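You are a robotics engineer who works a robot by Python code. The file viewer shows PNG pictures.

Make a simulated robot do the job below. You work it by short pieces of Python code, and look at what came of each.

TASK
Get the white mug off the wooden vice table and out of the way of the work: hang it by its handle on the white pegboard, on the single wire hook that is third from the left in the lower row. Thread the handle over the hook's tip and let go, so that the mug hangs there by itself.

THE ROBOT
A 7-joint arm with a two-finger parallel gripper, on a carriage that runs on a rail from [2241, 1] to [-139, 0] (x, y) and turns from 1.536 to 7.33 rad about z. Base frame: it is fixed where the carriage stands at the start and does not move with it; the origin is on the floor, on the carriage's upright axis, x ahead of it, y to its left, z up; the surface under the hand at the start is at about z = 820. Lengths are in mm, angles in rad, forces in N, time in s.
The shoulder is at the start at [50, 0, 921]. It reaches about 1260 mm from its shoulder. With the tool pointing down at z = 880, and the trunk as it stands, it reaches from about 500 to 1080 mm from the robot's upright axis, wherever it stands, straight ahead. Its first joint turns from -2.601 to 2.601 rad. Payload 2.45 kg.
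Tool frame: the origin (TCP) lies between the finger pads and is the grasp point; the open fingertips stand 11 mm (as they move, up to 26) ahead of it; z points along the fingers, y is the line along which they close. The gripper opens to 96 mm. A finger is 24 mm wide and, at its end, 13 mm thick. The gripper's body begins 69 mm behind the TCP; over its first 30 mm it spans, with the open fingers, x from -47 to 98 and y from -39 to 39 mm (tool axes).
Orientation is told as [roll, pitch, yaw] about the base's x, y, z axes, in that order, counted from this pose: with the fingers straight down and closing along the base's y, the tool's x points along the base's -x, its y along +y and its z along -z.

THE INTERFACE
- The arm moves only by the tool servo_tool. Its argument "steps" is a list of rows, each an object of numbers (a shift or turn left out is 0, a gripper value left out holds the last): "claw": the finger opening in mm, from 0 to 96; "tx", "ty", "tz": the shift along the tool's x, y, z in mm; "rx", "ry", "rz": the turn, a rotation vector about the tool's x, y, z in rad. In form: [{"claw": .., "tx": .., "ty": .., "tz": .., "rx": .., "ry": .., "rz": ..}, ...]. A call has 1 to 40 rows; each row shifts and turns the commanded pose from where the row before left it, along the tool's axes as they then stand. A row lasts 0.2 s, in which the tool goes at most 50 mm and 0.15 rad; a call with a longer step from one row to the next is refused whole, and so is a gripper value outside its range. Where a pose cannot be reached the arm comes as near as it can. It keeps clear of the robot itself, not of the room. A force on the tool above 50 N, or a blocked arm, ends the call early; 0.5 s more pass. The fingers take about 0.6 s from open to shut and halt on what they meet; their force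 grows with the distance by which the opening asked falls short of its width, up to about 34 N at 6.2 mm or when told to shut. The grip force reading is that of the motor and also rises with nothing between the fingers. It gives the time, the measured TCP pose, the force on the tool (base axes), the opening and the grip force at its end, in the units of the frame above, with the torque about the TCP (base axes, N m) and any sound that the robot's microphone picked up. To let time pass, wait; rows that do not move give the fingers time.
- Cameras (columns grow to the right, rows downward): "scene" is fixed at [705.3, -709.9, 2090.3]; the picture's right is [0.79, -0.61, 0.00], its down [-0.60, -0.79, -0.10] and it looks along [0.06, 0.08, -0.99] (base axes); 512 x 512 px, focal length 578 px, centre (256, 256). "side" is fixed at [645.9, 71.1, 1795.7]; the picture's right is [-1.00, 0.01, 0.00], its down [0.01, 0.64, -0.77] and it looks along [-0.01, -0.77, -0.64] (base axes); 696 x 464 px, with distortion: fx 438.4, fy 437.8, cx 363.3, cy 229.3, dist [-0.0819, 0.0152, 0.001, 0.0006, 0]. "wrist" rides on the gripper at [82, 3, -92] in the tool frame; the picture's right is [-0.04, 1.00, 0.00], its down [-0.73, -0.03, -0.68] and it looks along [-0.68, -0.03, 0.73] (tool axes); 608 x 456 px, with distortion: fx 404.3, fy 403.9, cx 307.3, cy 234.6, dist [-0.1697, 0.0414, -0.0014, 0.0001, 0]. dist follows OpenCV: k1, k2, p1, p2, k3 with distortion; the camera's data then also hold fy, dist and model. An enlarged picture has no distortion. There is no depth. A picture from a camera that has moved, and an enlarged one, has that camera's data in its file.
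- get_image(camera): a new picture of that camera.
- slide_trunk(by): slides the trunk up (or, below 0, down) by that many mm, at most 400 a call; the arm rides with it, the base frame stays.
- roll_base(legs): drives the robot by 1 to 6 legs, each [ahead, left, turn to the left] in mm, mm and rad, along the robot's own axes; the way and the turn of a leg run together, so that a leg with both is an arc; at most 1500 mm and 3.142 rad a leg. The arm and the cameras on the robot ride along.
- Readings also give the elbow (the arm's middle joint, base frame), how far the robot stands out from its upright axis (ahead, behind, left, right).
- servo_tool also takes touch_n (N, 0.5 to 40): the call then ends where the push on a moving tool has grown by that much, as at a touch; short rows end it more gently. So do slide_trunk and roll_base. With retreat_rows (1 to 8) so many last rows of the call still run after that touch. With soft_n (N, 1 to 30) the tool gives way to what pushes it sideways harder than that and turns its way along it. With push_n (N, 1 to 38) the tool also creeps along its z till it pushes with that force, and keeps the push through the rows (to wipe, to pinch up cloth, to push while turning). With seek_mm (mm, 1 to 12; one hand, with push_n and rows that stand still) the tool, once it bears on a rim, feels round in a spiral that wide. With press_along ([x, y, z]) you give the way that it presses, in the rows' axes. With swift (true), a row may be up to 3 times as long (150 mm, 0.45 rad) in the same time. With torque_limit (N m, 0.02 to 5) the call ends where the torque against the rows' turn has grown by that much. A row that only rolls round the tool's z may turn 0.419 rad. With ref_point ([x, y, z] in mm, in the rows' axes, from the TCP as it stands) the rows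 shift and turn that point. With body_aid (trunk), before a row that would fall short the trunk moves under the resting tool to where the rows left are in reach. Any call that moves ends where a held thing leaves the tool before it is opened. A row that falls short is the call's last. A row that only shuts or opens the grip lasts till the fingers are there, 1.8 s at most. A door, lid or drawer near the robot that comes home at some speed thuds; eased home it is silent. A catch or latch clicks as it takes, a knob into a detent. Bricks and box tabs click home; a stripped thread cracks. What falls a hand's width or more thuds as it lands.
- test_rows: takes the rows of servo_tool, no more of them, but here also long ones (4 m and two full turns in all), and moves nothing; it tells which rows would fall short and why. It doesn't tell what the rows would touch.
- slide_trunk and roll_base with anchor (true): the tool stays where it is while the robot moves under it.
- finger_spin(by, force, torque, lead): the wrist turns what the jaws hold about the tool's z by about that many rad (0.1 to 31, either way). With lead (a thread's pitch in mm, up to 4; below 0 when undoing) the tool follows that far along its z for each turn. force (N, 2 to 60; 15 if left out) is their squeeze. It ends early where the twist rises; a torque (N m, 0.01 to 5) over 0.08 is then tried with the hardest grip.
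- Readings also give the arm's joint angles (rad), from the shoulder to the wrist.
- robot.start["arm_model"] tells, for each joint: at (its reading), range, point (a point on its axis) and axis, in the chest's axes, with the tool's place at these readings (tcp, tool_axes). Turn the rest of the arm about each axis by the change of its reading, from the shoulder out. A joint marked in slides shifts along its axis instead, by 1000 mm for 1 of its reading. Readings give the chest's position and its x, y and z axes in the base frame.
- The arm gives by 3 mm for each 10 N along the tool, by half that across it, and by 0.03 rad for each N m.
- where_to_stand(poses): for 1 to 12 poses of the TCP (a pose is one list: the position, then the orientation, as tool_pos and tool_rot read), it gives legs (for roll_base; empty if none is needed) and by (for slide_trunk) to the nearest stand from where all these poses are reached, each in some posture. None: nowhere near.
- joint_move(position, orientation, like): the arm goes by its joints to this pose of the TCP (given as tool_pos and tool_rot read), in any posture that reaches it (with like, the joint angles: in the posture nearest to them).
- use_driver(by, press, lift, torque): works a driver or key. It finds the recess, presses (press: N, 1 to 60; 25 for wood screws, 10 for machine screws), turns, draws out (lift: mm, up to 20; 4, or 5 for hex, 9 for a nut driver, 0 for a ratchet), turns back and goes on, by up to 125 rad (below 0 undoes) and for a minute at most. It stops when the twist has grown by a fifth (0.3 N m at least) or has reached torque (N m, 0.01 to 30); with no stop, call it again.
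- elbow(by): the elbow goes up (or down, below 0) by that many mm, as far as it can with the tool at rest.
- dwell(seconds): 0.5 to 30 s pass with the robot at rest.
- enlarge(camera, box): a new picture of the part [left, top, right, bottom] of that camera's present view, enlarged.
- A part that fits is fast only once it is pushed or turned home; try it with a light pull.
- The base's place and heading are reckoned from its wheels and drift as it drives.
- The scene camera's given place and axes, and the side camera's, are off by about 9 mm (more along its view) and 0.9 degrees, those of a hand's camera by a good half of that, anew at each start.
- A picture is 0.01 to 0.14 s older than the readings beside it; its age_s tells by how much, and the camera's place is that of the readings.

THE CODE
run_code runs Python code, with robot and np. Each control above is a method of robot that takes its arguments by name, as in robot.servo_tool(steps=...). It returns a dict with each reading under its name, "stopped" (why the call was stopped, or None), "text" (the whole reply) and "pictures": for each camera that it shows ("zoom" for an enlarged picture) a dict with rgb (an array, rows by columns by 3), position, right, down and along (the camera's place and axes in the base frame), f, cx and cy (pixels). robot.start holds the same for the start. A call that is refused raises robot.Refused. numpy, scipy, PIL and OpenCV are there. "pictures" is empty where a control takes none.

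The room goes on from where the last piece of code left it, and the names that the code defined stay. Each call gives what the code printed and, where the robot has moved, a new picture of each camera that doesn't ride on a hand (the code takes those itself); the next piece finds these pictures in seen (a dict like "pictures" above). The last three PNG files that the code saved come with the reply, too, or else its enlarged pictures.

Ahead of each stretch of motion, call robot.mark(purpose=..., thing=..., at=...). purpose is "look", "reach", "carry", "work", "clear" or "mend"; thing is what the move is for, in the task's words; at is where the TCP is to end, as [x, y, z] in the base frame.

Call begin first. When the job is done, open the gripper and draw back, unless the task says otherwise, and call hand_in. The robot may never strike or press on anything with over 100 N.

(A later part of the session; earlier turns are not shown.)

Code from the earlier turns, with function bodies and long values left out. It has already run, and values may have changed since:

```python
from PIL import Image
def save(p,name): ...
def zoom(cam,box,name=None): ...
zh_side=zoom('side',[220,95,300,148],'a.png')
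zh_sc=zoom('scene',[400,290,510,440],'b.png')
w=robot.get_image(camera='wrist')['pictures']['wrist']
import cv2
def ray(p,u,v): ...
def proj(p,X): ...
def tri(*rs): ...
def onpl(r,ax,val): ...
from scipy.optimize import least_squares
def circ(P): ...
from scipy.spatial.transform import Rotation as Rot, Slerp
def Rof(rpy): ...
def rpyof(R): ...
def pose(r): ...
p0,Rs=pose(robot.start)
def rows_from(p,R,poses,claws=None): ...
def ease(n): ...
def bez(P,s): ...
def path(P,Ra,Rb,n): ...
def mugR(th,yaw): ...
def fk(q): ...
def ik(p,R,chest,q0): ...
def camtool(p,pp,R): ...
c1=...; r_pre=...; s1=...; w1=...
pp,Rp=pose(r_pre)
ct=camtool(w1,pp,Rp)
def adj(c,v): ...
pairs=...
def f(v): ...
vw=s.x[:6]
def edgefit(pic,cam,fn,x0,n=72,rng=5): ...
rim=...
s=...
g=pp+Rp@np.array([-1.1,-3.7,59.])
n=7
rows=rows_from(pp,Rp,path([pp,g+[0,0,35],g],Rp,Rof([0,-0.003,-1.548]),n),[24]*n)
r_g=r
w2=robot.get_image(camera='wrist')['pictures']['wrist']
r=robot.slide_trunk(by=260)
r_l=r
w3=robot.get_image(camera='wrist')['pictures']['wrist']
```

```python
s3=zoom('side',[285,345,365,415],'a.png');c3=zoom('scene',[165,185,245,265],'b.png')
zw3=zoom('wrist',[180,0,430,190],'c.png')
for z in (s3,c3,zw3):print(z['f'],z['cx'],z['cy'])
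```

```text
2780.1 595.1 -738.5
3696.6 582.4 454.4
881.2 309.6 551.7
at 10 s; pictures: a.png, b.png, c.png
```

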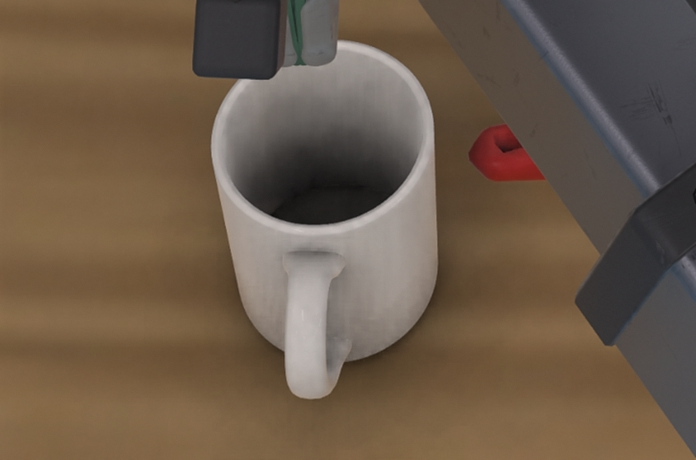

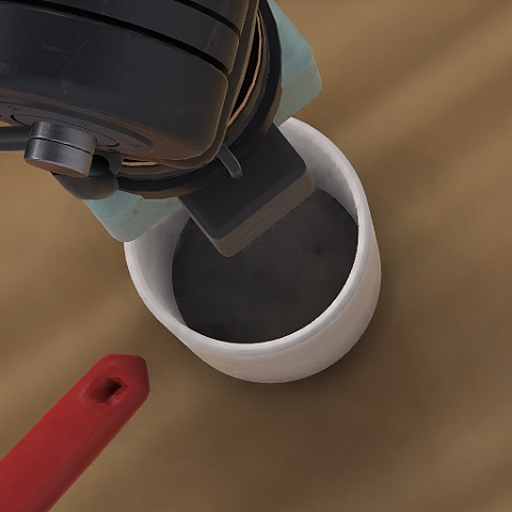

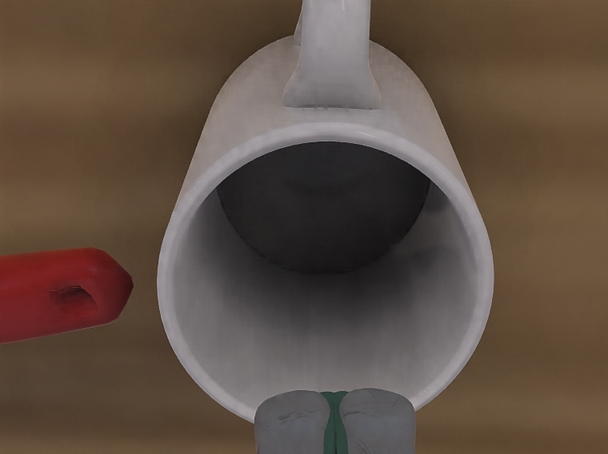

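```python
pl,Rl=pose(r_l)
def wcal(pic,r):
    p_,R_=pose(r);c=adj(camtool(pic,p_,R_),vw);d=dict(c);d['position']=p_+R_@c['position']
    for k in('right','down','along'):d[k]=R_@c[k]
    return d
print(camtool(zw3,pl,Rl)['position'],camtool(w,p0,Rs)['position'],camtool(w2,*pose(r_g))['position'])
cw=wcal(zw3,r_l)
rim3=[(157,283),(172,220),(215,162),(270,131),(330,122),(400,137),(455,178),(486,232),(494,275),(483,332),(450,381),(420,408),(250,422),(205,390),(172,342)]
s=least_squares(lambda v:[np.linalg.norm((lambda o,d:(o+d*(v[2]-o[2])/d[2])[:2])(*ray(cw,*q))-v[:2])-39.6 for q in rim3],[735,-485,914]);print('wrist rim',s.x,np.std(s.fun))
print('wrist rim z fixed',circ([onpl(ray(cw,*q),2,913.5) for q in rim3]),'handle',onpl(ray(cw,336,3),2,903),'brush',onpl(ray(cw,133,283),2,893))
print('scene rim',circ([onpl(ray(c3,*q),2,919.4) for q in [(124,243),(371,235),(248,355),(300,121)]]))
print('side rim',circ([onpl(ray(s3,*q),2,919.4) for q in [(211,148),(340,41),(434,130),(315,235)]]),onpl(ray(s3,307,335),2,907.9))
print('brush',tri(ray(s3,509,146),ray(c3,108,389)))
def box(x,y,z):return [np.array([a,b,c],float) for a in x for b in y for c in z]
def gpts(wd):
    zt=np.interp(wd,[0,32,79,96],[26,24.5,16,11]);P={}
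    for s_,nm in((1,'+'),(-1,'-')):
        P['tip'+nm]=box((-12,12),(s_*wd/2,s_*(wd/2+13)),(zt,));P['knuckle'+nm]=box((-15,15),(s_*(wd/2+22),),(zt-38,zt-50))
    P['body']=box((-32,32),(-39,39),(-69,-110));P['dark']=box((-47,),(-18,18),(-75,-125));P['cam']=box((70,102),(-16,16),(-76,-112))
    return {k:np.array(v) for k,v in P.items()}
def toolinmug(al,de):
    al,de=np.radians([al,de]);y=np.array([np.cos(al),np.sin(al),0]);u=np.array([np.sin(al),-np.cos(al),0]);a=np.array([0,0,1.])
    x=u*np.cos(de)+a*np.sin(de);z=-(a*np.cos(de)-u*np.sin(de));return np.c_[x,np.cross(z,x),z]
# mug frame: origin rim centre, axes handle, front, up
for al,de in((45,30),(42,32),(45,35)):
    T=toolinmug(al,de);t0=np.array([0,0,-36.])+5*T[:,2]
    for th,yw in((45,8),(63,8),(63,5)):
        M=mugR(th,yw);O=np.array([891,-862,1322])-M@[59,0,-27]
        W={k:(O+(M@(t0[:,None]+T@v.T)).T) for k,v in gpts(92).items()}
        wr=O+M@(t0-216*T[:,2])
        print(al,de,th,yw,{k:int(v[:,1].min()+921) for k,v in W.items()},'wrist',wr.round(),int(min(np.linalg.norm(wr-[649,-839,1340]),np.linalg.norm(wr-[649,-848,1322]))))
```

```text
[ 83.319   3.543 -93.067] [ 81.893   5.6   -92.518] [ 81.338   2.972 -92.751]
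wrist rim [ 734.822 -492.236  911.607] 0.20673604494031395
wrist rim z fixed (array([ 734.8, -491.3]), 39.2) handle [ 737.2 -432.9  903. ] brush [ 685.5 -496.4  893. ]
scene rim (array([ 736.8, -491.9]), 39.7)
side rim (array([ 738.2, -492.4]), 39.5) [ 739.6 -422.5  907.9]
brush (array([ 671.3, -501.5,  897.3]), [0.9, 0.9])
45 30 45 8 {'tip+': 11, 'knuckle+': 21, 'tip-': 77, 'knuckle-': 107, 'body': 49, 'dark': 114, 'cam': 24} wrist [ 686. -758. 1350.] 89
45 30 63 8 {'tip+': 7, 'knuckle+': 18, 'tip-': 76, 'knuckle-': 107, 'body': 48, 'dark': 110, 'cam': 25} wrist [ 688. -758. 1282.] 105
45 30 63 5 {'tip+': 6, 'knuckle+': 14, 'tip-': 77, 'knuckle-': 106, 'body': 42, 'dark': 106, 'cam': 19} wrist [ 683. -769. 1282.] 94
42 32 45 8 {'tip+': 12, 'knuckle+': 25, 'tip-': 74, 'knuckle-': 105, 'body': 53, 'dark': 118, 'cam': 26} wrist [ 690. -750. 1348.] 98
42 32 63 8 {'tip+': 9, 'knuckle+': 21, 'tip-': 73, 'knuckle-': 105, 'body': 51, 'dark': 114, 'cam': 27} wrist [ 692. -750. 1280.] 115
42 32 63 5 {'tip+': 7, 'knuckle+': 18, 'tip-': 74, 'knuckle-': 104, 'body': 46, 'dark': 110, 'cam': 21} wrist [ 687. -761. 1280.] 104
45 35 45 8 {'tip+': 10, 'knuckle+': 23, 'tip-': 77, 'knuckle-': 109, 'body': 54, 'dark': 116, 'cam': 32} wrist [ 687. -747. 1336.] 99
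45 35 63 8 {'tip+': 7, 'knuckle+': 19, 'tip-': 76, 'knuckle-': 109, 'body': 52, 'dark': 112, 'cam': 33} wrist [ 693. -748. 1268.] 122
45 35 63 5 {'tip+': 5, 'knuckle+': 16, 'tip-': 76, 'knuckle-': 108, 'body': 47, 'dark': 108, 'cam': 27} wrist [ 688. -758. 1268.] 111
at 10 s; pictures: none, as the robot has not moved
```

```python
cn=dict(ct);cn['position']=np.array([82.3,3.6,-93.0])
cc=adj(ct,vw)   # calibrated wrist camera, tool frame
def wcal(pic,r):
    p_,R_=pose(r);d=dict(pic);d['position']=p_+R_@cc['position']
    for k in('right','down','along'):d[k]=R_@cc[k]
    return d
def sym(a,b):
    s=least_squares(lambda v:(proj(cc,[[v[0],-v[1],v[2]],v])-[a,b]).ravel(),[10,40,-30]);return s.x.round(1),round(s.cost,1)
print('knuckle',sym((76,303),(572,293)),'pivot',sym((193,447),(461,443)),'link',sym((108,315),(543,305)),sym((178,403),(474,398)))
cw=wcal(zw3,r_l)
mc,_=circ([onpl(ray(cw,*q),2,913.) for q in rim3]);print(mc,_,onpl(ray(cw,336,3),2,903))
T=toolinmug(42,32);t0=np.array([0,0,-35.])-2*T[:,2]
Mg=Rot.from_euler('z',88.3,degrees=True).as_matrix();Og=np.array([734.3,-492.0,914.5])
g=Og+Mg@t0;Rg2=Mg@T;print(g,rpyof(Rg2))
ph=np.linspace(0,2*np.pi,72);rimpts=np.c_[39.6*np.cos(ph),39.6*np.sin(ph),0*ph]
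rt=(rimpts-t0)@T;print(rt[(abs(rt[:,0])<13)&(rt[:,1]>0)].round(1))
print({k:(g+v@Rg2.T)[np.argmin((v@Rg2.T)[:,2])].round() for k,v in gpts(96).items()})
n=16;ss=ease(n);sl=Slerp([0,1],Rot.from_matrix([Rl,Rg2]));sr=np.r_[ease(8),np.ones(n-8)]
# turn and open over the first 8 rows while sinking slowly, then straight down along the mug
zs=np.r_[np.linspace(0,1,9)[1:]**2*52,52+(pl[2]-g[2]-52)*np.array([.18,.37,.55,.71,.84,.93,.98,1])]
P=[(np.r_[pl[:2]+(g-pl)[:2]*sr[i],pl[2]-zs[i]],sl(sr[i]).as_matrix()) for i in range(n)]
sr=np.r_[[.06,.2,.345,.49,.635,.78,.92,1],np.ones(n-8)]
P=[(np.r_[pl[:2]+(g-pl)[:2]*sr[i],pl[2]-zs[i]],sl(sr[i]).as_matrix()) for i in range(n)]
rows=rows_from(pl,Rl,P,[96]*n)
print([round(np.linalg.norm([d['rx'],d['ry'],d['rz']]),3) for d in rows]);print([int((q+np.r_[gpts(96)['tip+'],gpts(96)['tip-']]@Q.T)[:,2].min()) for q,Q in P])
print(robot.test_rows(steps=rows)['text'])
```

```text
knuckle (array([ -1. ,  71.6, -26.1]), np.float64(0.7)) pivot (array([  2.7,  27.2, -66.2]), np.float64(0.2)) link (array([ 36.4,  34.5, -57.1]), np.float64(0.0)) (array([  4.6,  31.6, -57.4]), np.float64(0.2))
[ 734.1 -493.2] 39.6 [ 736.7 -434.2  903. ]
[ 733.492 -492.685  881.196] [ 0.     0.559 -2.438]
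[[-13.   13.6 -47.4]
 [-11.8  16.9 -46.7]
 [-10.5  20.  -45.8]
 [ -8.9  22.9 -44.8]
 [ -7.   25.7 -43.7]
 [ -5.   28.2 -42.4]
 [ -2.8  30.6 -41. ]
 [ -0.4  32.7 -39.5]
 [  2.1  34.5 -38. ]
 [  4.8  36.1 -36.3]
 [  7.5  37.4 -34.6]
 [ 10.4  38.4 -32.8]]
{'tip+': array([ 761., -532.,  866.]), 'knuckle+': array([ 758., -564.,  896.]), 'tip-': array([ 699., -459.,  866.]), 'knuckle-': array([ 668., -457.,  896.]), 'body': array([ 660., -504.,  923.]), 'dark': array([ 661., -530.,  920.]), 'cam': array([ 738., -468.,  983.])}
[np.float64(0.062), np.float64(0.145), np.float64(0.15), np.float64(0.15), np.float64(0.15), np.float64(0.15), np.float64(0.145), np.float64(0.083), np.float64(0.0), np.float64(0.0), np.float64(0.0), np.float64(0.0), np.float64(0.0), np.float64(0.0), np.float64(0.0), np.float64(0.0)]
[1001, 996, 990, 983, 976, 967, 958, 946, 932, 916, 902, 889, 878, 871, 867, 865]
every row is in reach
at 10 s; pictures: scene, side
```

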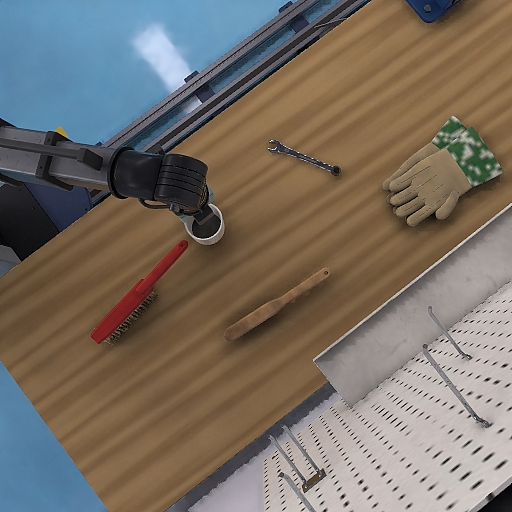

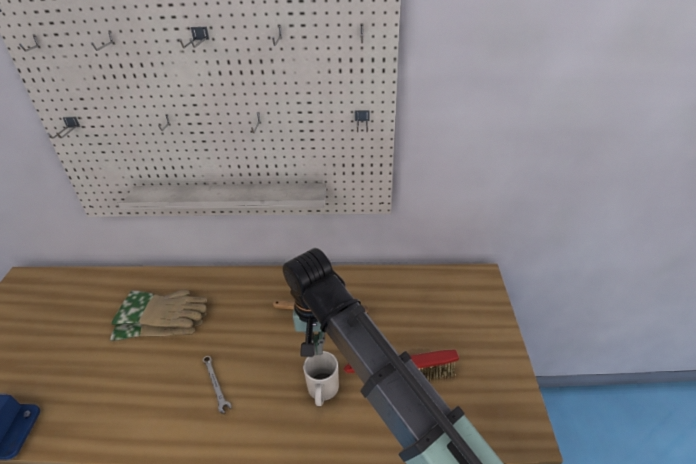

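```python
g[2]=883
robot.mark(purpose='mend',thing='white mug',at=[float(x) for x in g])
n=11;pre=g+[0,0,66]
sr=np.cumsum([.04,.09,.12,.125,.125,.125,.125,.11,.08,.04,.02]);sz=ease(n)
P=[(np.r_[pl[:2]+(pre-pl)[:2]*sr[i],pl[2]+(pre[2]-pl[2])*sz[i]],sl(min(1,sr[i])).as_matrix()) for i in range(n)]
r=robot.servo_tool(steps=rows_from(pl,Rl,P,[96]*n));print(r['text']);r4=r
w4=robot.get_image(camera='wrist')['pictures']['wrist']
def over(pic,pts,name,cam=None,col=(255,255,0)):
    im=np.ascontiguousarray(np.asarray(pic['rgb']).astype(np.uint8)).copy()
    for u,v in proj(cam or pic,pts):
        if abs(u)<5000 and abs(v)<5000:cv2.circle(im,(int(round(u)),int(round(v))),1,col,-1)
    Image.fromarray(im).save(name)
over(w4,rimpts+Og-[0,0,1.5],'a.png',wcal(w4,r))
```

```text
clock: 13.2
tool_pos: [733.8, -491.1, 950.1]
tool_rot: [-0.003, 0.559, -2.435]
contact_force: [-0.2, 0.3, 0.3]
ft_torque: [0.01, -0.02, -0.01]
grip_width: 96.0
grasp_force: 0.0
joint angles: [1.08, 1.74, 0.093, 0.098, 0.565, -1.833, 1.475]
elbow: [600.3, -480.1, 1117.4]
joints allow a turn about the tool's z of: [1.396, -4.363]
trunk travel left (down, up): [-527.0, 183.0]
robot x, y, heading: [298.1, 1.0, -0.004]
stands out: [2154.0, 647.0, 274.0, 626.0]
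chest position: [298.5, 1.0, 1023.0]
chest axes: [[1.0, -0.0044, 0.0], [0.0044, 1.0, 0.0], [0.0, 0.0, 1.0]]
at 13 s; pictures: scene, side, a.png
```

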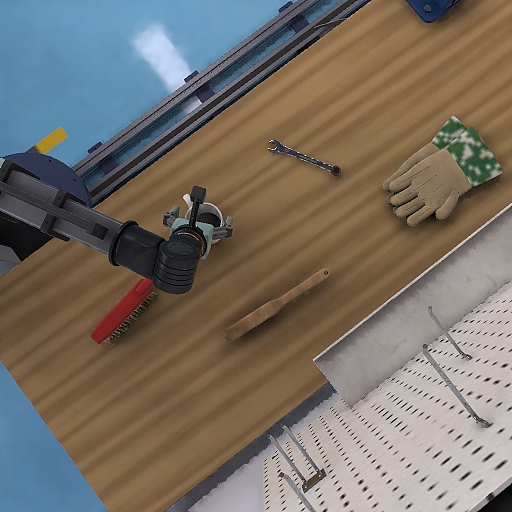

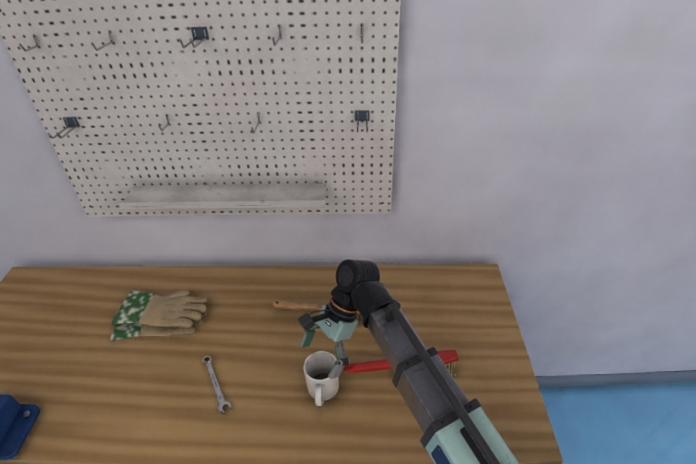

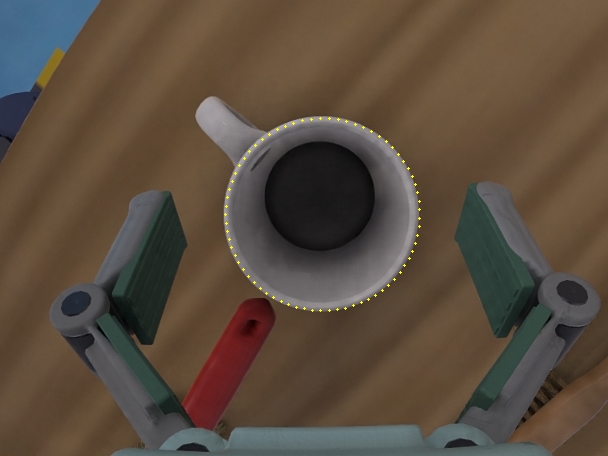

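```python
p,R=pose(r4);g2=g-0.6*Rg2[:,1]
rows=rows_from(p,R,path([p,g2+[0,0,35],g2],R,Rg2,7))
r=robot.servo_tool(steps=rows)
def brief(r):print({k:r.get(k) for k in('clock','tool_pos','tool_rot','contact_force','mean force','ft_torque','grip_width','grasp_force','joint angles','stopped')},[l for l in r['text'].split('\n') if 'sound' in l or 'heard' in l])
brief(r);print('err tool',Rg2.T@(pose(r)[0]-g2))
if not r['stopped'] and np.linalg.norm(r['contact_force'])<3:
    e=Rg2.T@(pose(r)[0]-g2)
    r=robot.servo_tool(steps=[{'claw':0,'ty':float(-e[1])},{},{},{}] if abs(e[1])>1.2 else [{'claw':0},{},{}]);brief(r)
r5=r
w5=robot.get_image(camera='wrist')['pictures']['wrist'];save(w5,'a.png')
s5=zoom('side',[275,330,385,415],'b.png')
```

```text
{'clock': 14.9, 'tool_pos': [732.3, -494.4, 883.3], 'tool_rot': [-0.001, 0.562, -2.444], 'contact_force': [-0.4, -0.4, -0.3], 'mean force': None, 'ft_torque': [-0.01, -0.02, 0.0], 'grip_width': 96.0, 'grasp_force': 0.1, 'joint angles': [1.084, 1.639, 0.089, 0.094, 0.557, -1.744, 1.424], 'stopped': None} []
err tool [-1.552  1.137 -1.324]
{'clock': 16.3, 'tool_pos': [732.3, -495.2, 884.3], 'tool_rot': [-0.001, 0.562, -2.444], 'contact_force': [-0.9, -1.7, 2.8], 'mean force': [-1.34, -0.71, 1.68], 'ft_torque': [0.0, 0.0, -0.02], 'grip_width': 77.3, 'grasp_force': 33.6, 'joint angles': [1.086, 1.639, 0.089, 0.094, 0.557, -1.745, 1.422], 'stopped': None} []
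at 16 s; pictures: scene, side, a.png, b.png
```

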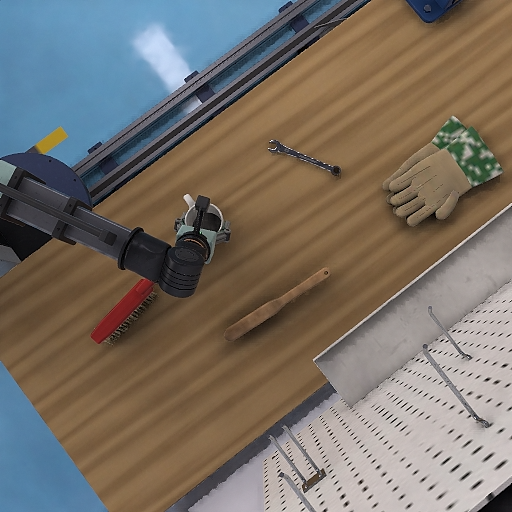

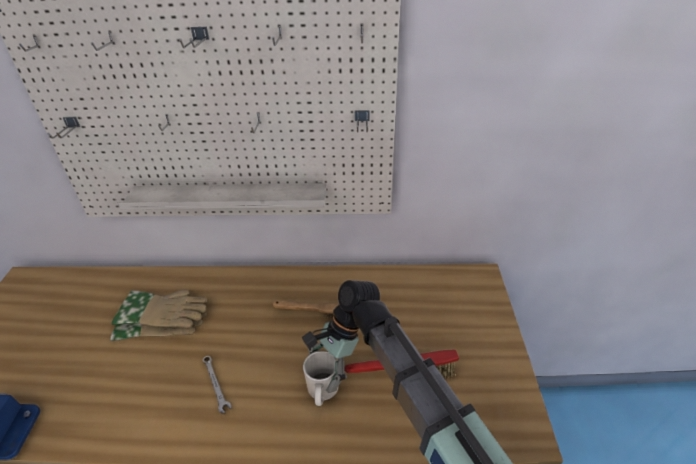

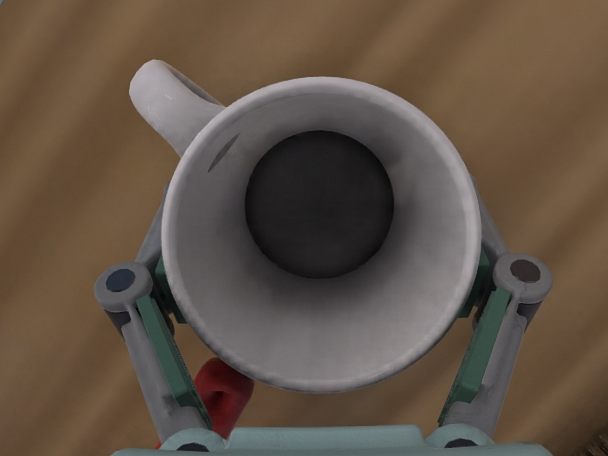

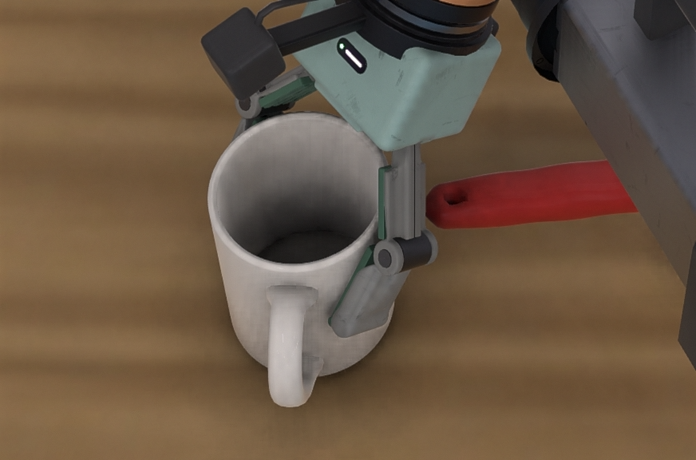

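```python
robot.mark(purpose='carry',thing='white mug',at=[868,-860,1262])
p,R=pose(r5)
rows=rows_from(p,R,path([p,p+[0,0,14],p+[6,0,28]],R,R,5))+[{},{}]
r=robot.servo_tool(steps=rows);brief(r);r6=r
w6=robot.get_image(camera='wrist')['pictures']['wrist'];save(w6,'a.png')
```

```text
{'clock': 17.9, 'tool_pos': [738.7, -494.4, 910.3], 'tool_rot': [-0.001, 0.562, -2.444], 'contact_force': [0.1, -0.2, -3.5], 'mean force': [-0.24, 0.02, -2.95], 'ft_torque': [-0.03, -0.01, -0.02], 'grip_width': 77.3, 'grasp_force': 33.8, 'joint angles': [1.077, 1.681, 0.093, 0.096, 0.562, -1.775, 1.454], 'stopped': None} []
at 18 s; pictures: scene, side, a.png
```

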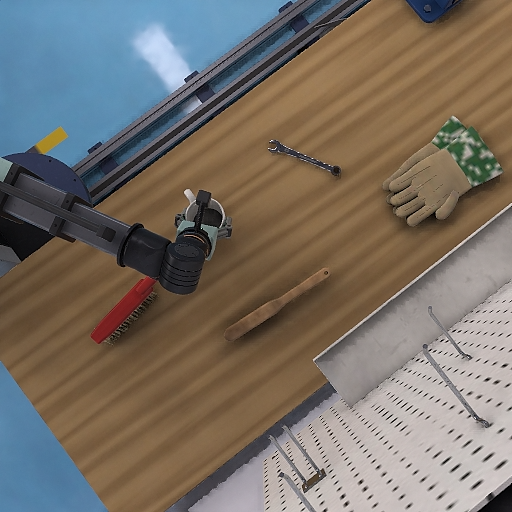

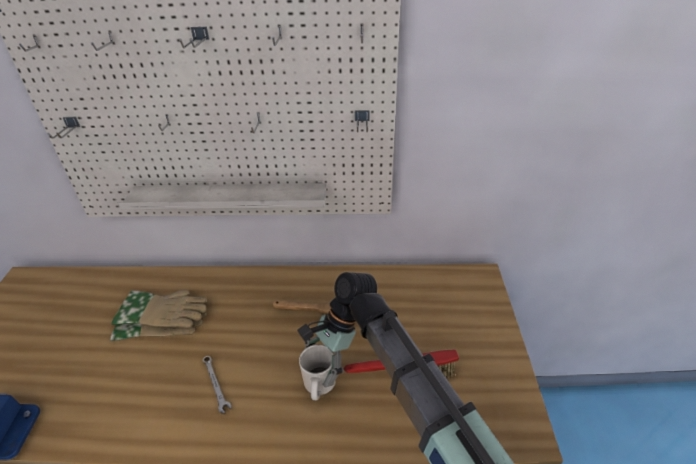

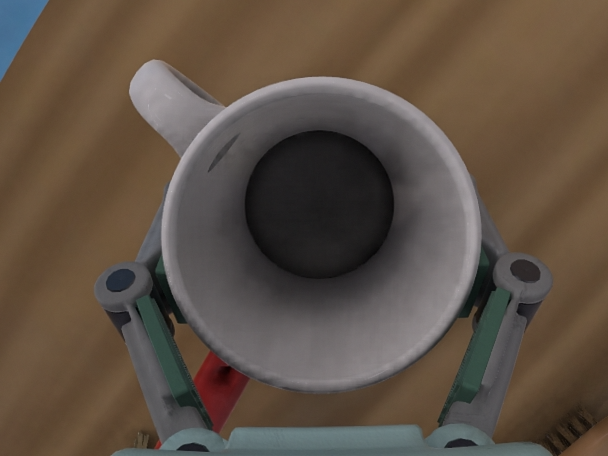

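```python
rim6=[(162,240),(322,76.5),(482,232),(322,392),(208,122),(434,121),(436,345),(209,348)]
Rin=pose(r5)[1];ax=Rin.T@[0,0,1.]
def hit(c,q,O,n_):
    o,d=ray(c,*q);return o+d*((O-o)@n_)/(d@n_)
s=least_squares(lambda v:[np.linalg.norm(hit(cc,q,v,ax)-v)-39.6 for q in rim6],[17,0,-25]);print(s.x,s.fun,'expected',Rin.T@(Og-[0,0,1.5]-pose(r5)[0]))
Ot=s.x+1.5*ax
hv=hit(cc,(141,73),Ot-28*ax,ax)-(Ot-28*ax);print(np.linalg.norm(hv));hv/=np.linalg.norm(hv)
Mt=np.c_[hv,np.cross(ax,hv),ax];print(Mt,T.T)
def toolpose(th,yw,pm,X):
    M=mugR(th,yw);R=M@Mt.T;return np.array(X,float)-R@(Ot+Mt@np.array(pm,float)),R
pt,Rt=toolpose(43,8,[52,0,-35],[888,-778,1335]);print(pt,rpyof(Rt))
p,R=pose(r6);n=28
sl=Slerp([0,1],Rot.from_matrix([R,Rt]));print(np.degrees(Rot.from_matrix(Rt@R.T).magnitude()))
ss=ease(n);sr=np.r_[np.zeros(4),ease(n-4)]
P=[(bez([p,p+[25,0,190],pt+[0,150,0],pt],ss[i]),sl(min(1,sr[i])).as_matrix()) for i in range(n)]
rows=rows_from(p,R,P)
q=np.array(r6['joint angles'])
for i in range(0,n,3):
    q=ik(*P[i],np.array([298.5,1,1023]),q);print(P[i][0].round(),(P[i][0]-216*P[i][1][:,2]).round(),q)
print(max(np.linalg.norm([d['rx'],d['ry'],d['rz']]) for d in rows),max(np.linalg.norm([d['tx'],d['ty'],d['tz']]) for d in rows))
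print(robot.test_rows(steps=rows)['text'])
```

```text
[ 18.18   -0.053 -23.961] [-0.306  0.022 -0.114  0.005  0.148  0.042  0.016  0.183] expected [ 18.33   -1.19  -22.372]
72.25614823503051
[[ 0.576 -0.62   0.533]
 [-0.732 -0.681 -0.001]
 [ 0.364 -0.39  -0.846]] [[ 0.567 -0.63   0.53 ]
 [-0.743 -0.669  0.   ]
 [ 0.355 -0.394 -0.848]]
[ 846.91  -770.31  1300.893] [-0.932  0.899  1.524]
102.1608285825377
[ 739. -494.  912.] [ 651. -569. 1095.] [ 1.083  1.683  0.094  0.094  0.562 -1.779  1.452]
[ 743. -496.  942.] [ 655. -570. 1125.] [ 1.078  1.727  0.098  0.098  0.567 -1.813  1.481]
[ 754. -503.  999.] [ 656. -575. 1178.] [ 1.081  1.804  0.106  0.106  0.617 -1.844  1.59 ]
[ 772. -524. 1074.] [ 649. -587. 1240.] [ 1.098  1.889  0.117  0.117  0.718 -1.814  1.803]
[ 794. -561. 1152.] [ 642. -602. 1300.] [ 1.118  1.963  0.133  0.133  0.811 -1.706  2.069]
[ 817. -611. 1221.] [ 641. -618. 1346.] [ 1.13   2.012  0.148  0.148  0.849 -1.531  2.345]
[ 834. -666. 1268.] [ 649. -632. 1373.] [ 1.129  2.035  0.162  0.162  0.819 -1.33   2.611]
[ 844. -718. 1293.] [ 661. -646. 1383.] [ 1.121  2.036  0.172  0.172  0.739 -1.148  2.855]
[ 847. -756. 1300.] [ 673. -657. 1383.] [ 1.113  2.027  0.178  0.178  0.65  -1.025  3.045]
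[ 847. -770. 1301.] [ 678. -662. 1381.] [ 1.109  2.022  0.181  0.181  0.609 -0.981  3.123]
0.11118221321145576 30.218208947530083
would fall short: row 26 (row 26: joint 7 at its end (1 is at the shoulder); short by 7.0 mm and 0.07 rad; another posture of the arm reaches the last pose; with body_aid the robot looks for a place from which the rows are in reach)
at 18 s; pictures: scene, side
```

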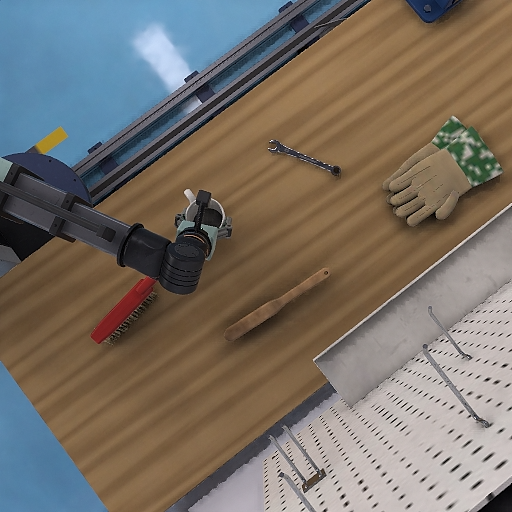

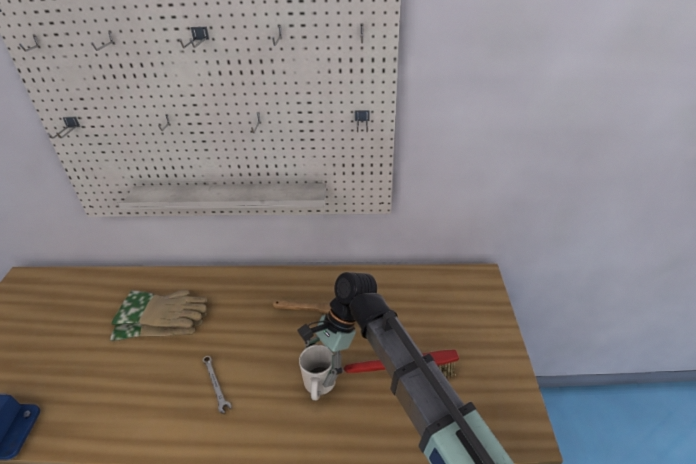

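```python
for bx,cz in((298.5,1023),(298.5,1150),(298.5,1195),(420,1023),(420,1195),(520,1195)):
    print(bx,cz)
    for th,yw,pm,X in((43,8,[52,0,-35],[888,-778,1335]),(46,6,[52,0,-35],[888,-778,1335]),(46,6,[52,0,-35],[888,-838,1335]),(63,6,[60,0,-28],[888,-862,1318]),(63,6,[60,0,-28],[820,-820,1325])):
        print('   ',th,yw,ik(*toolpose(th,yw,pm,X),np.array([bx,1,cz]),q))
```

```text
298.5 1023
    43 8 [ 1.109  2.022  0.181  0.181  0.609 -0.981  3.123]
    46 6 [ 1.121  2.007  0.18   0.18   0.699 -0.96   3.069]
    46 6 [ 1.154  1.98   0.205  0.205  0.74  -0.96   3.02 ]
    63 6 [ 1.163  1.868  0.199  0.199  1.128 -0.741  2.808]
    63 6 [ 1.223  1.9    0.17   0.17   1.142 -0.806  2.814]
298.5 1150
    43 8 [ 1.109  1.874  0.157  0.157  0.676 -0.862  3.012]
    46 6 [ 1.121  1.858  0.158  0.158  0.778 -0.85   2.941]
    46 6 [ 1.154  1.839  0.184  0.184  0.818 -0.859  2.894]
    63 6 [ 1.163  1.721  0.185  0.185  1.287 -0.688  2.598]
    63 6 [ 1.223  1.743  0.154  0.154  1.292 -0.752  2.604]
298.5 1195
    43 8 [ 1.109  1.817  0.151  0.151  0.708 -0.819  2.963]
    46 6 [ 1.121  1.801  0.152  0.152  0.815 -0.81   2.886]
    46 6 [ 1.154  1.786  0.178  0.178  0.853 -0.824  2.841]
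    63 6 [ 1.163  1.667  0.182  0.182  1.351 -0.675  2.515]
    63 6 [ 1.223  1.684  0.151  0.151  1.353 -0.737  2.521]
420 1023
    43 8 [ 1.267  2.047  0.161  0.161  0.735 -1.088  3.013]
    46 6 [ 1.278  2.031  0.16   0.16   0.82  -1.075  2.967]
    46 6 [ 1.301  2.     0.186  0.186  0.85  -1.07   2.925]
    63 6 [ 1.306  1.882  0.18   0.18   1.21  -0.872  2.752]
    63 6 [ 1.382  1.913  0.155  0.155  1.231 -0.95   2.758]
420 1195
    43 8 [ 1.267  1.833  0.129  0.129  0.83  -0.936  2.835]
    46 6 [ 1.278  1.815  0.13   0.13   0.926 -0.936  2.772]
    46 6 [ 1.301  1.797  0.158  0.158  0.951 -0.943  2.737]
    63 6 [ 1.306  1.672  0.162  0.162  1.391 -0.816  2.481]
    63 6 [ 1.382  1.689  0.135  0.135  1.396 -0.893  2.486]
520 1195
    43 8 [ 1.409  1.842  0.118  0.118  0.921 -1.047  2.738]
    46 6 [ 1.42   1.823  0.12   0.12   1.007 -1.054  2.686]
    46 6 [ 1.432  1.803  0.148  0.148  1.023 -1.053  2.66 ]
    63 6 [ 1.433  1.675  0.152  0.152  1.419 -0.941  2.457]
    63 6 [ 1.52   1.691  0.129  0.129  1.426 -1.028  2.462]
at 18 s; pictures: none, as the robot has not moved
```

```python
r=robot.slide_trunk(by=170);brief(r);r7=r
w7=robot.get_image(camera='wrist')['pictures']['wrist']
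def slip(a,b):
    A=cv2.cvtColor(np.asarray(a['rgb']).astype(np.uint8),cv2.COLOR_RGB2GRAY);B=cv2.cvtColor(np.asarray(b['rgb']).astype(np.uint8),cv2.COLOR_RGB2GRAY)
    m=cv2.matchTemplate(B,A[120:290,235:405],cv2.TM_CCOEFF_NORMED);_,mx,_,loc=cv2.minMaxLoc(m);return loc[0]-235,loc[1]-120,round(mx,3)
sp=slip(w6,w7);print('slip',sp)
if not r['stopped'] and abs(sp[0])+abs(sp[1])<=3:
    pt,Rt=toolpose(45,7,[52,0,-35],[888,-780,1335])
    p,R=pose(r);n=22
    P=path([p,p+[25,-20,110],pt+[-10,130,0],pt],R,Rt,n);rows=rows_from(p,R,P)
    t=robot.test_rows(steps=rows)['text'];print(t)
    if 'every row' in t:
        r=robot.servo_tool(steps=rows);brief(r);r8=r
        w8=robot.get_image(camera='wrist')['pictures']['wrist'];save(w8,'a.png');print('slip',slip(w6,w8))
        s8=zoom('side',[200,100,320,190],'b.png');c8=zoom('scene',[345,255,475,385],'c.png')
```

```text
{'clock': 20.5, 'tool_pos': [739.4, -494.3, 1080.0], 'tool_rot': [-0.001, 0.562, -2.444], 'contact_force': [0.4, 0.9, -3.8], 'mean force': None, 'ft_torque': [-0.01, 0.02, 0.0], 'grip_width': 77.3, 'grasp_force': 34.0, 'joint angles': [1.075, 1.677, 0.093, 0.096, 0.56, -1.773, 1.452], 'stopped': None} []
slip (0, 0, 0.988)
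every row is in reach
{'clock': 25.4, 'tool_pos': [848.0, -770.6, 1301.2], 'tool_rot': [-0.984, 0.905, 1.501], 'contact_force': [-0.5, -0.3, -3.0], 'mean force': None, 'ft_torque': [0.02, 0.08, -0.03], 'grip_width': 77.3, 'grasp_force': 33.5, 'joint angles': [1.108, 1.812, 0.15, 0.154, 0.766, -0.808, 2.922], 'stopped': None} []
slip (0, 0, 0.903)
at 25 s; pictures: scene, side, a.png, b.png, c.png
```

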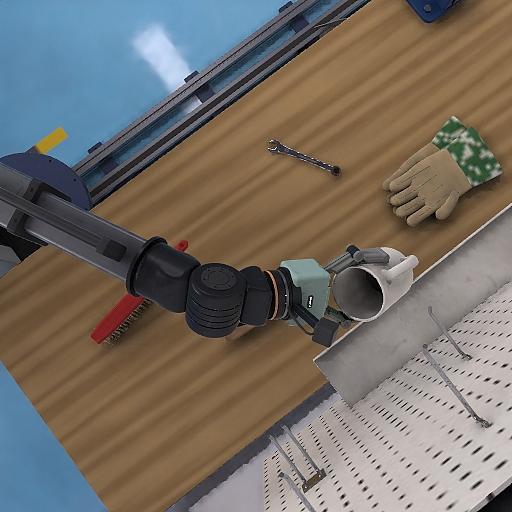

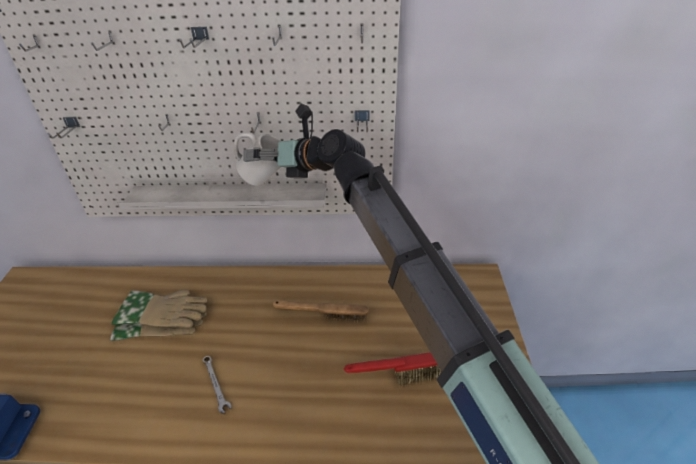

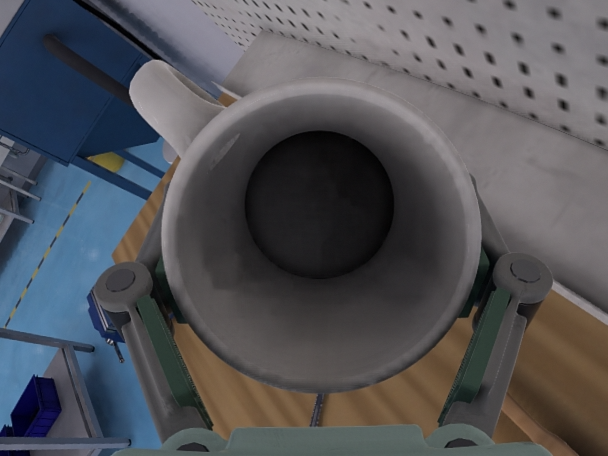

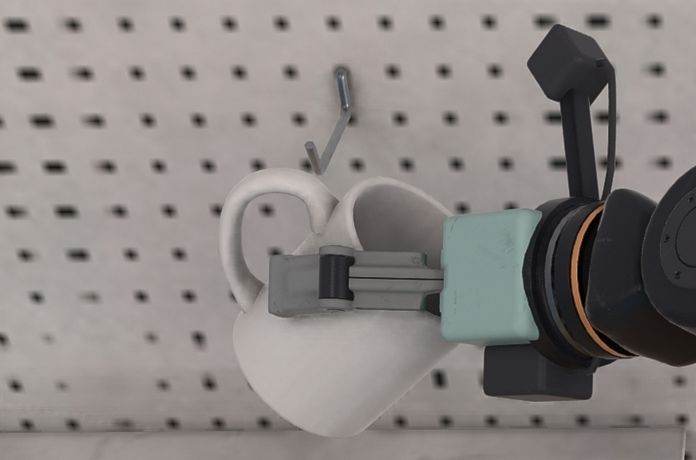

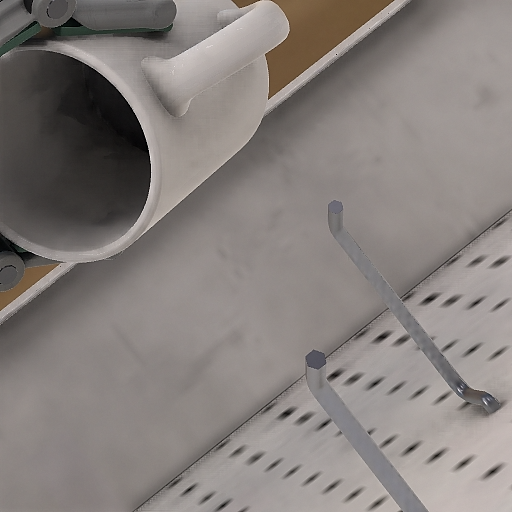

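```python
s8b=zoom('side',[215,122,299,178]);c8b=zoom('scene',[328,235,424,331])
def mugW(r,pts,off=(0,0,0)):
    p_,R_=pose(r);return p_+(Ot+np.atleast_2d(pts)@Mt.T)@R_.T+np.array(off)
over(s8b,mugW(r8,rimpts-[0,0,1.5]),'a.png');over(c8b,mugW(r8,rimpts-[0,0,1.5]),'b.png')
print(mugW(r8,[52,0,-35]),pose(r8)[1]@Mt)
```

```text
[[ 888.115 -777.319 1336.646]] [[ 0.704  0.122 -0.7  ]
 [-0.084  0.992  0.089]
 [ 0.705 -0.004  0.709]]
at 25 s; pictures: a.png, b.png
```

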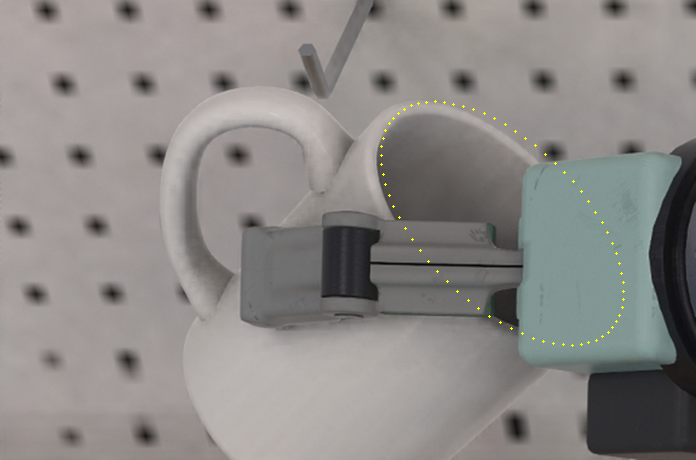

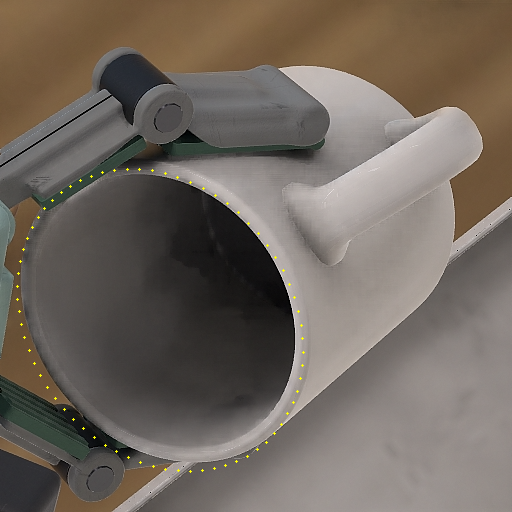

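```python
Mw=pose(r8)[1]@Mt;Ow=mugW(r8,[0,0,-1.5])[0]
obs=[(c8b,q,0) for q in [(22,265),(27,315),(50,375),(90,425),(140,453),(200,462),(250,450),(283,420)]]+[(c8b,q,1) for q in [(130,174),(180,180),(230,209),(270,255),(291,305),(296,345),(90,182)]]+[(s8b,q,1) for q in [(378,160),(382,190),(393,215),(385,130),(400,115)]]+[(s8b,q,0) for q in [(420,102),(460,108),(500,127),(538,157)]]
s=least_squares(lambda v:[np.linalg.norm(hit(c,q,Ow+v[:3],Mw[:,2])-Ow-v[:3])-(v[3] if k else 39.8) for c,q,k in obs],[0,0,0,36]);print(s.x,s.fun.round(1));off=s.x[:3]
O8=mugW(r8,[0,0,0],off)[0]
def inm(X):return (np.array(X)-O8)@Mw
print('handle root sides',inm(hit(c8b,(289,186),O8+Mw[:,2]*-12,Mw[:,2])),inm(hit(c8b,(334,265),O8+Mw[:,2]*-12,Mw[:,2])))
print('handle top sides',inm(hit(c8b,(408,132),O8+Mw[:,2]*-22,Mw[:,2])),inm(hit(c8b,(438,182),O8+Mw[:,2]*-22,Mw[:,2])))
hin=np.array([inm(hit(s8b,q,O8,Mw[:,1])) for q in [(310,188),(308,160),(297,140),(278,129),(250,125),(222,133),(203,152),(196,185),(198,220),(209,252),(232,273)]])[:,[0,2]]
hout=np.array([inm(hit(s8b,q,O8,Mw[:,1])) for q in [(352,140),(325,108),(290,89),(250,86),(210,96),(177,125),(161,170),(162,230),(177,277),(202,318)]])[:,[0,2]]
print(hin.round(1).tolist());print(hout.round(1).tolist())
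print('wall',[inm(hit(s8b,q,O8,Mw[:,1])).round(1) for q in [(308,193),(282,226)]])
print('finger corner',inm(tri(ray(s8b,244,228),ray(c8b,326,143))[0]))
for com in ([3,-50],[3,-54]):
    d=hin-com;print(np.linalg.norm(d,axis=1).round(1),np.degrees(np.arctan2(d[:,0],d[:,1])).round())
print('board',tri(ray(zh_side,336,158),ray(zh_sc,372,233)))
```

```text
[ 2.412  0.829  0.073 36.817] [ 0.2 -0.5 -0.1  0.8  0.2 -0.2  0.2 -0.2 -0.7 -0.6 -0.9 -0.9 -0.7 -0.4
 -0.   0.7  1.   0.7  0.8  0.9  0.   0.2  0.2 -0.4]
handle root sides [ 44.     11.701 -12.   ] [ 43.215 -10.09  -12.   ]
handle top sides [ 73.577   8.897 -22.   ] [ 73.389  -4.838 -22.   ]
[[41.2, -31.6], [46.5, -25.0], [52.1, -22.3], [57.5, -23.5], [63.4, -28.3], [67.3, -36.2], [67.5, -45.0], [63.1, -55.0], [56.5, -63.7], [48.7, -69.9], [40.5, -70.5]]
[[41.9, -10.8], [52.5, -8.6], [62.2, -11.1], [70.1, -18.6], [75.8, -29.4], [77.0, -43.6], [72.3, -58.5], [61.6, -74.1], [50.3, -83.5], [38.0, -89.3]]
wall [array([ 40.6,  -0. , -33.3]), array([ 39.6,   0. , -47.3])]
finger corner [ 45.306  16.419 -41.399]
[42.4 50.2 56.4 60.6 64.2 65.7 64.7 60.3 55.3 49.8 42.7] [ 64.  60.  61.  64.  70.  78.  86.  95. 104. 113. 119.]
[44.2 52.3 58.4 62.5 65.7 66.7 65.1 60.1 54.4 48.4 41. ] [ 60.  56.  57.  61.  67.  74.  82.  91. 100. 109. 114.]
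board (array([ 891.9, -921. , 1338.6]), [0.2, 0.2])
at 25 s; pictures: none, as the robot has not moved
```

```python
tip=np.array([891.3,-838.5,1340.4]);bend=np.array([891.2,-847.9,1322.2]);root=np.array([891.2,-915.8,1320.])
wire=np.r_[np.linspace(tip,bend,15),np.linspace(bend,root,50)]
from scipy.interpolate import splprep,splev
tck,_=splprep(hin.T,s=1.5);uu=np.linspace(0,1,120);hi=np.array(splev(uu,tck)).T;dt=np.array(splev(uu,tck,der=1)).T;nn=np.c_[-dt[:,1],dt[:,0]];nn/=np.linalg.norm(nn,axis=1)[:,None]
hc=hi+4.7*nn
Hpts=np.array([[a,1.2+f_,b] for a,b in hc for f_ in(-2.6,0,2.6)])
def clear(p_,R_,wd=77.5,off=None):
    off=OFF if off is None else off
    wt=(wire-off-p_)@R_;wm=(wt-Ot)@Mt
    dh=np.linalg.norm(wm[:,None]-Hpts[None],axis=2).min()-4.7-2.5
    db=(np.linalg.norm(wm[:,:2],axis=1)-39.6).min()-2.5
    lo=np.array([-12,-(wd/2+16),-30]);hi_=np.array([12,-wd/2,18]);df=np.linalg.norm(np.maximum(0,np.maximum(lo-wt,wt-hi_)),axis=1).min()-2.5
    G=gpts(wd);bd={k:round(float((p_+off+G[k]@R_.T)[:,1].min()+921),1) for k in('tip+','cam')}
    mb=(p_+off+(Ot+(rimpts-[0,0,96])@Mt.T)@R_.T)[:,1].min()+921
    return dict(handle=round(float(dh),1),body=round(float(db),1),finger=round(float(df),1),mugboard=round(float(mb),1),**bd)
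OFF=off.copy()
pm=[52.5,1.2,-42]
WP=[(45,7,pm,[891.2,-822,1335]),(45,7,pm,[891.2,-832,1335]),(45,7,pm,[891.2,-839,1333]),(45,7,pm,[891.2,-845,1330]),(46,7,pm,[891.2,-851,1325]),(50,7,pm,[891.2,-856,1321]),(58,7,[56,1.2,-39],[891.2,-859,1322]),(69,7,[59,1.2,-35],[891.2,-860,1322]),(69,7,[63,1.2,-33.5],[891.2,-860,1322])]
for th,yw,a,X in WP:
    ps=toolpose(th,yw,a,np.array(X)-OFF);print(th,X,clear(*ps),ik(*ps,np.array([298.5,1,1193]),q)[6].round(2))
print(clear(*ps,wd=92))
p,R=pose(r8);pt,Rt=toolpose(45,7,pm,np.array([891.2,-822,1335])-OFF)
P=path([p,pt+[0,15,0],pt],R,Rt,6);print([clear(*x)['body'] for x in P])
r=robot.servo_tool(steps=rows_from(p,R,P));brief(r);r9=r;print('err',mugW(r,pm,OFF)-[891.2,-822,1335])
def look(r):
    a=zoom('side',[215,100,299,156]);b=zoom('scene',[372,270,478,376])
    hp=np.array([[x,1.2,z] for x,z in hi[::6]]);hq=np.array([[x,1.2,z] for x,z in (hi+9.4*nn)[::6]])
    over(a,mugW(r,np.r_[rimpts[::2]-[0,0,1.5],hp],OFF),'a.png');over(b,mugW(r,np.r_[rimpts[::2]-[0,0,1.5],hq],OFF),'b.png')
    c=robot.get_image(camera='wrist')['pictures']['wrist'];over(c,wire[::3]-OFF,'c.png',wcal(c,r));print('slip',slip(w6,c));return a,b,c
L9=look(r)
```

```text
45 [891.2, -822, 1335] {'handle': 12.9, 'body': 9.7, 'finger': 31.5, 'mugboard': 58.2, 'tip+': 58.1, 'cam': 69.7} 2.89
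45 [891.2, -832, 1335] {'handle': 8.6, 'body': 5.0, 'finger': 23.0, 'mugboard': 48.2, 'tip+': 48.1, 'cam': 59.7} 2.88
45 [891.2, -839, 1333] {'handle': 6.7, 'body': 4.2, 'finger': 18.0, 'mugboard': 41.2, 'tip+': 41.1, 'cam': 52.7} 2.87
45 [891.2, -845, 1330] {'handle': 4.7, 'body': 5.2, 'finger': 14.5, 'mugboard': 35.2, 'tip+': 35.1, 'cam': 46.7} 2.86
46 [891.2, -851, 1325] {'handle': 4.5, 'body': 8.3, 'finger': 11.8, 'mugboard': 29.1, 'tip+': 29.0, 'cam': 40.8} 2.84
50 [891.2, -856, 1321] {'handle': 7.0, 'body': 11.1, 'finger': 9.6, 'mugboard': 23.5, 'tip+': 23.5, 'cam': 36.3} 2.78
58 [891.2, -859, 1322] {'handle': 7.8, 'body': 13.8, 'finger': 9.5, 'mugboard': 19.1, 'tip+': 19.4, 'cam': 34.0} 2.65
69 [891.2, -860, 1322] {'handle': 4.9, 'body': 16.7, 'finger': 12.3, 'mugboard': 16.1, 'tip+': 16.3, 'cam': 33.2} 2.41
69 [891.2, -860, 1322] {'handle': 0.6, 'body': 20.7, 'finger': 15.4, 'mugboard': 16.1, 'tip+': 16.3, 'cam': 33.2} 2.4
{'handle': 0.6, 'body': 20.7, 'finger': 15.4, 'mugboard': 16.1, 'tip+': 13.7, 'cam': 33.2}
[39.7, 31.1, 21.9, 15.0, 11.0, 9.7]
{'clock': 27.1, 'tool_pos': [841.8, -818.1, 1302.5], 'tool_rot': [-0.997, 0.901, 1.492], 'contact_force': [0.4, 0.4, -3.1], 'mean force': None, 'ft_torque': [0.01, 0.05, -0.01], 'grip_width': 77.3, 'grasp_force': 33.9, 'joint angles': [1.143, 1.801, 0.169, 0.173, 0.81, -0.822, 2.88], 'stopped': None} []
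err [[-1.727 -1.513 -1.238]]
slip (0, 0, 0.896)
at 27 s; pictures: scene, side, a.png, b.png, c.png
```

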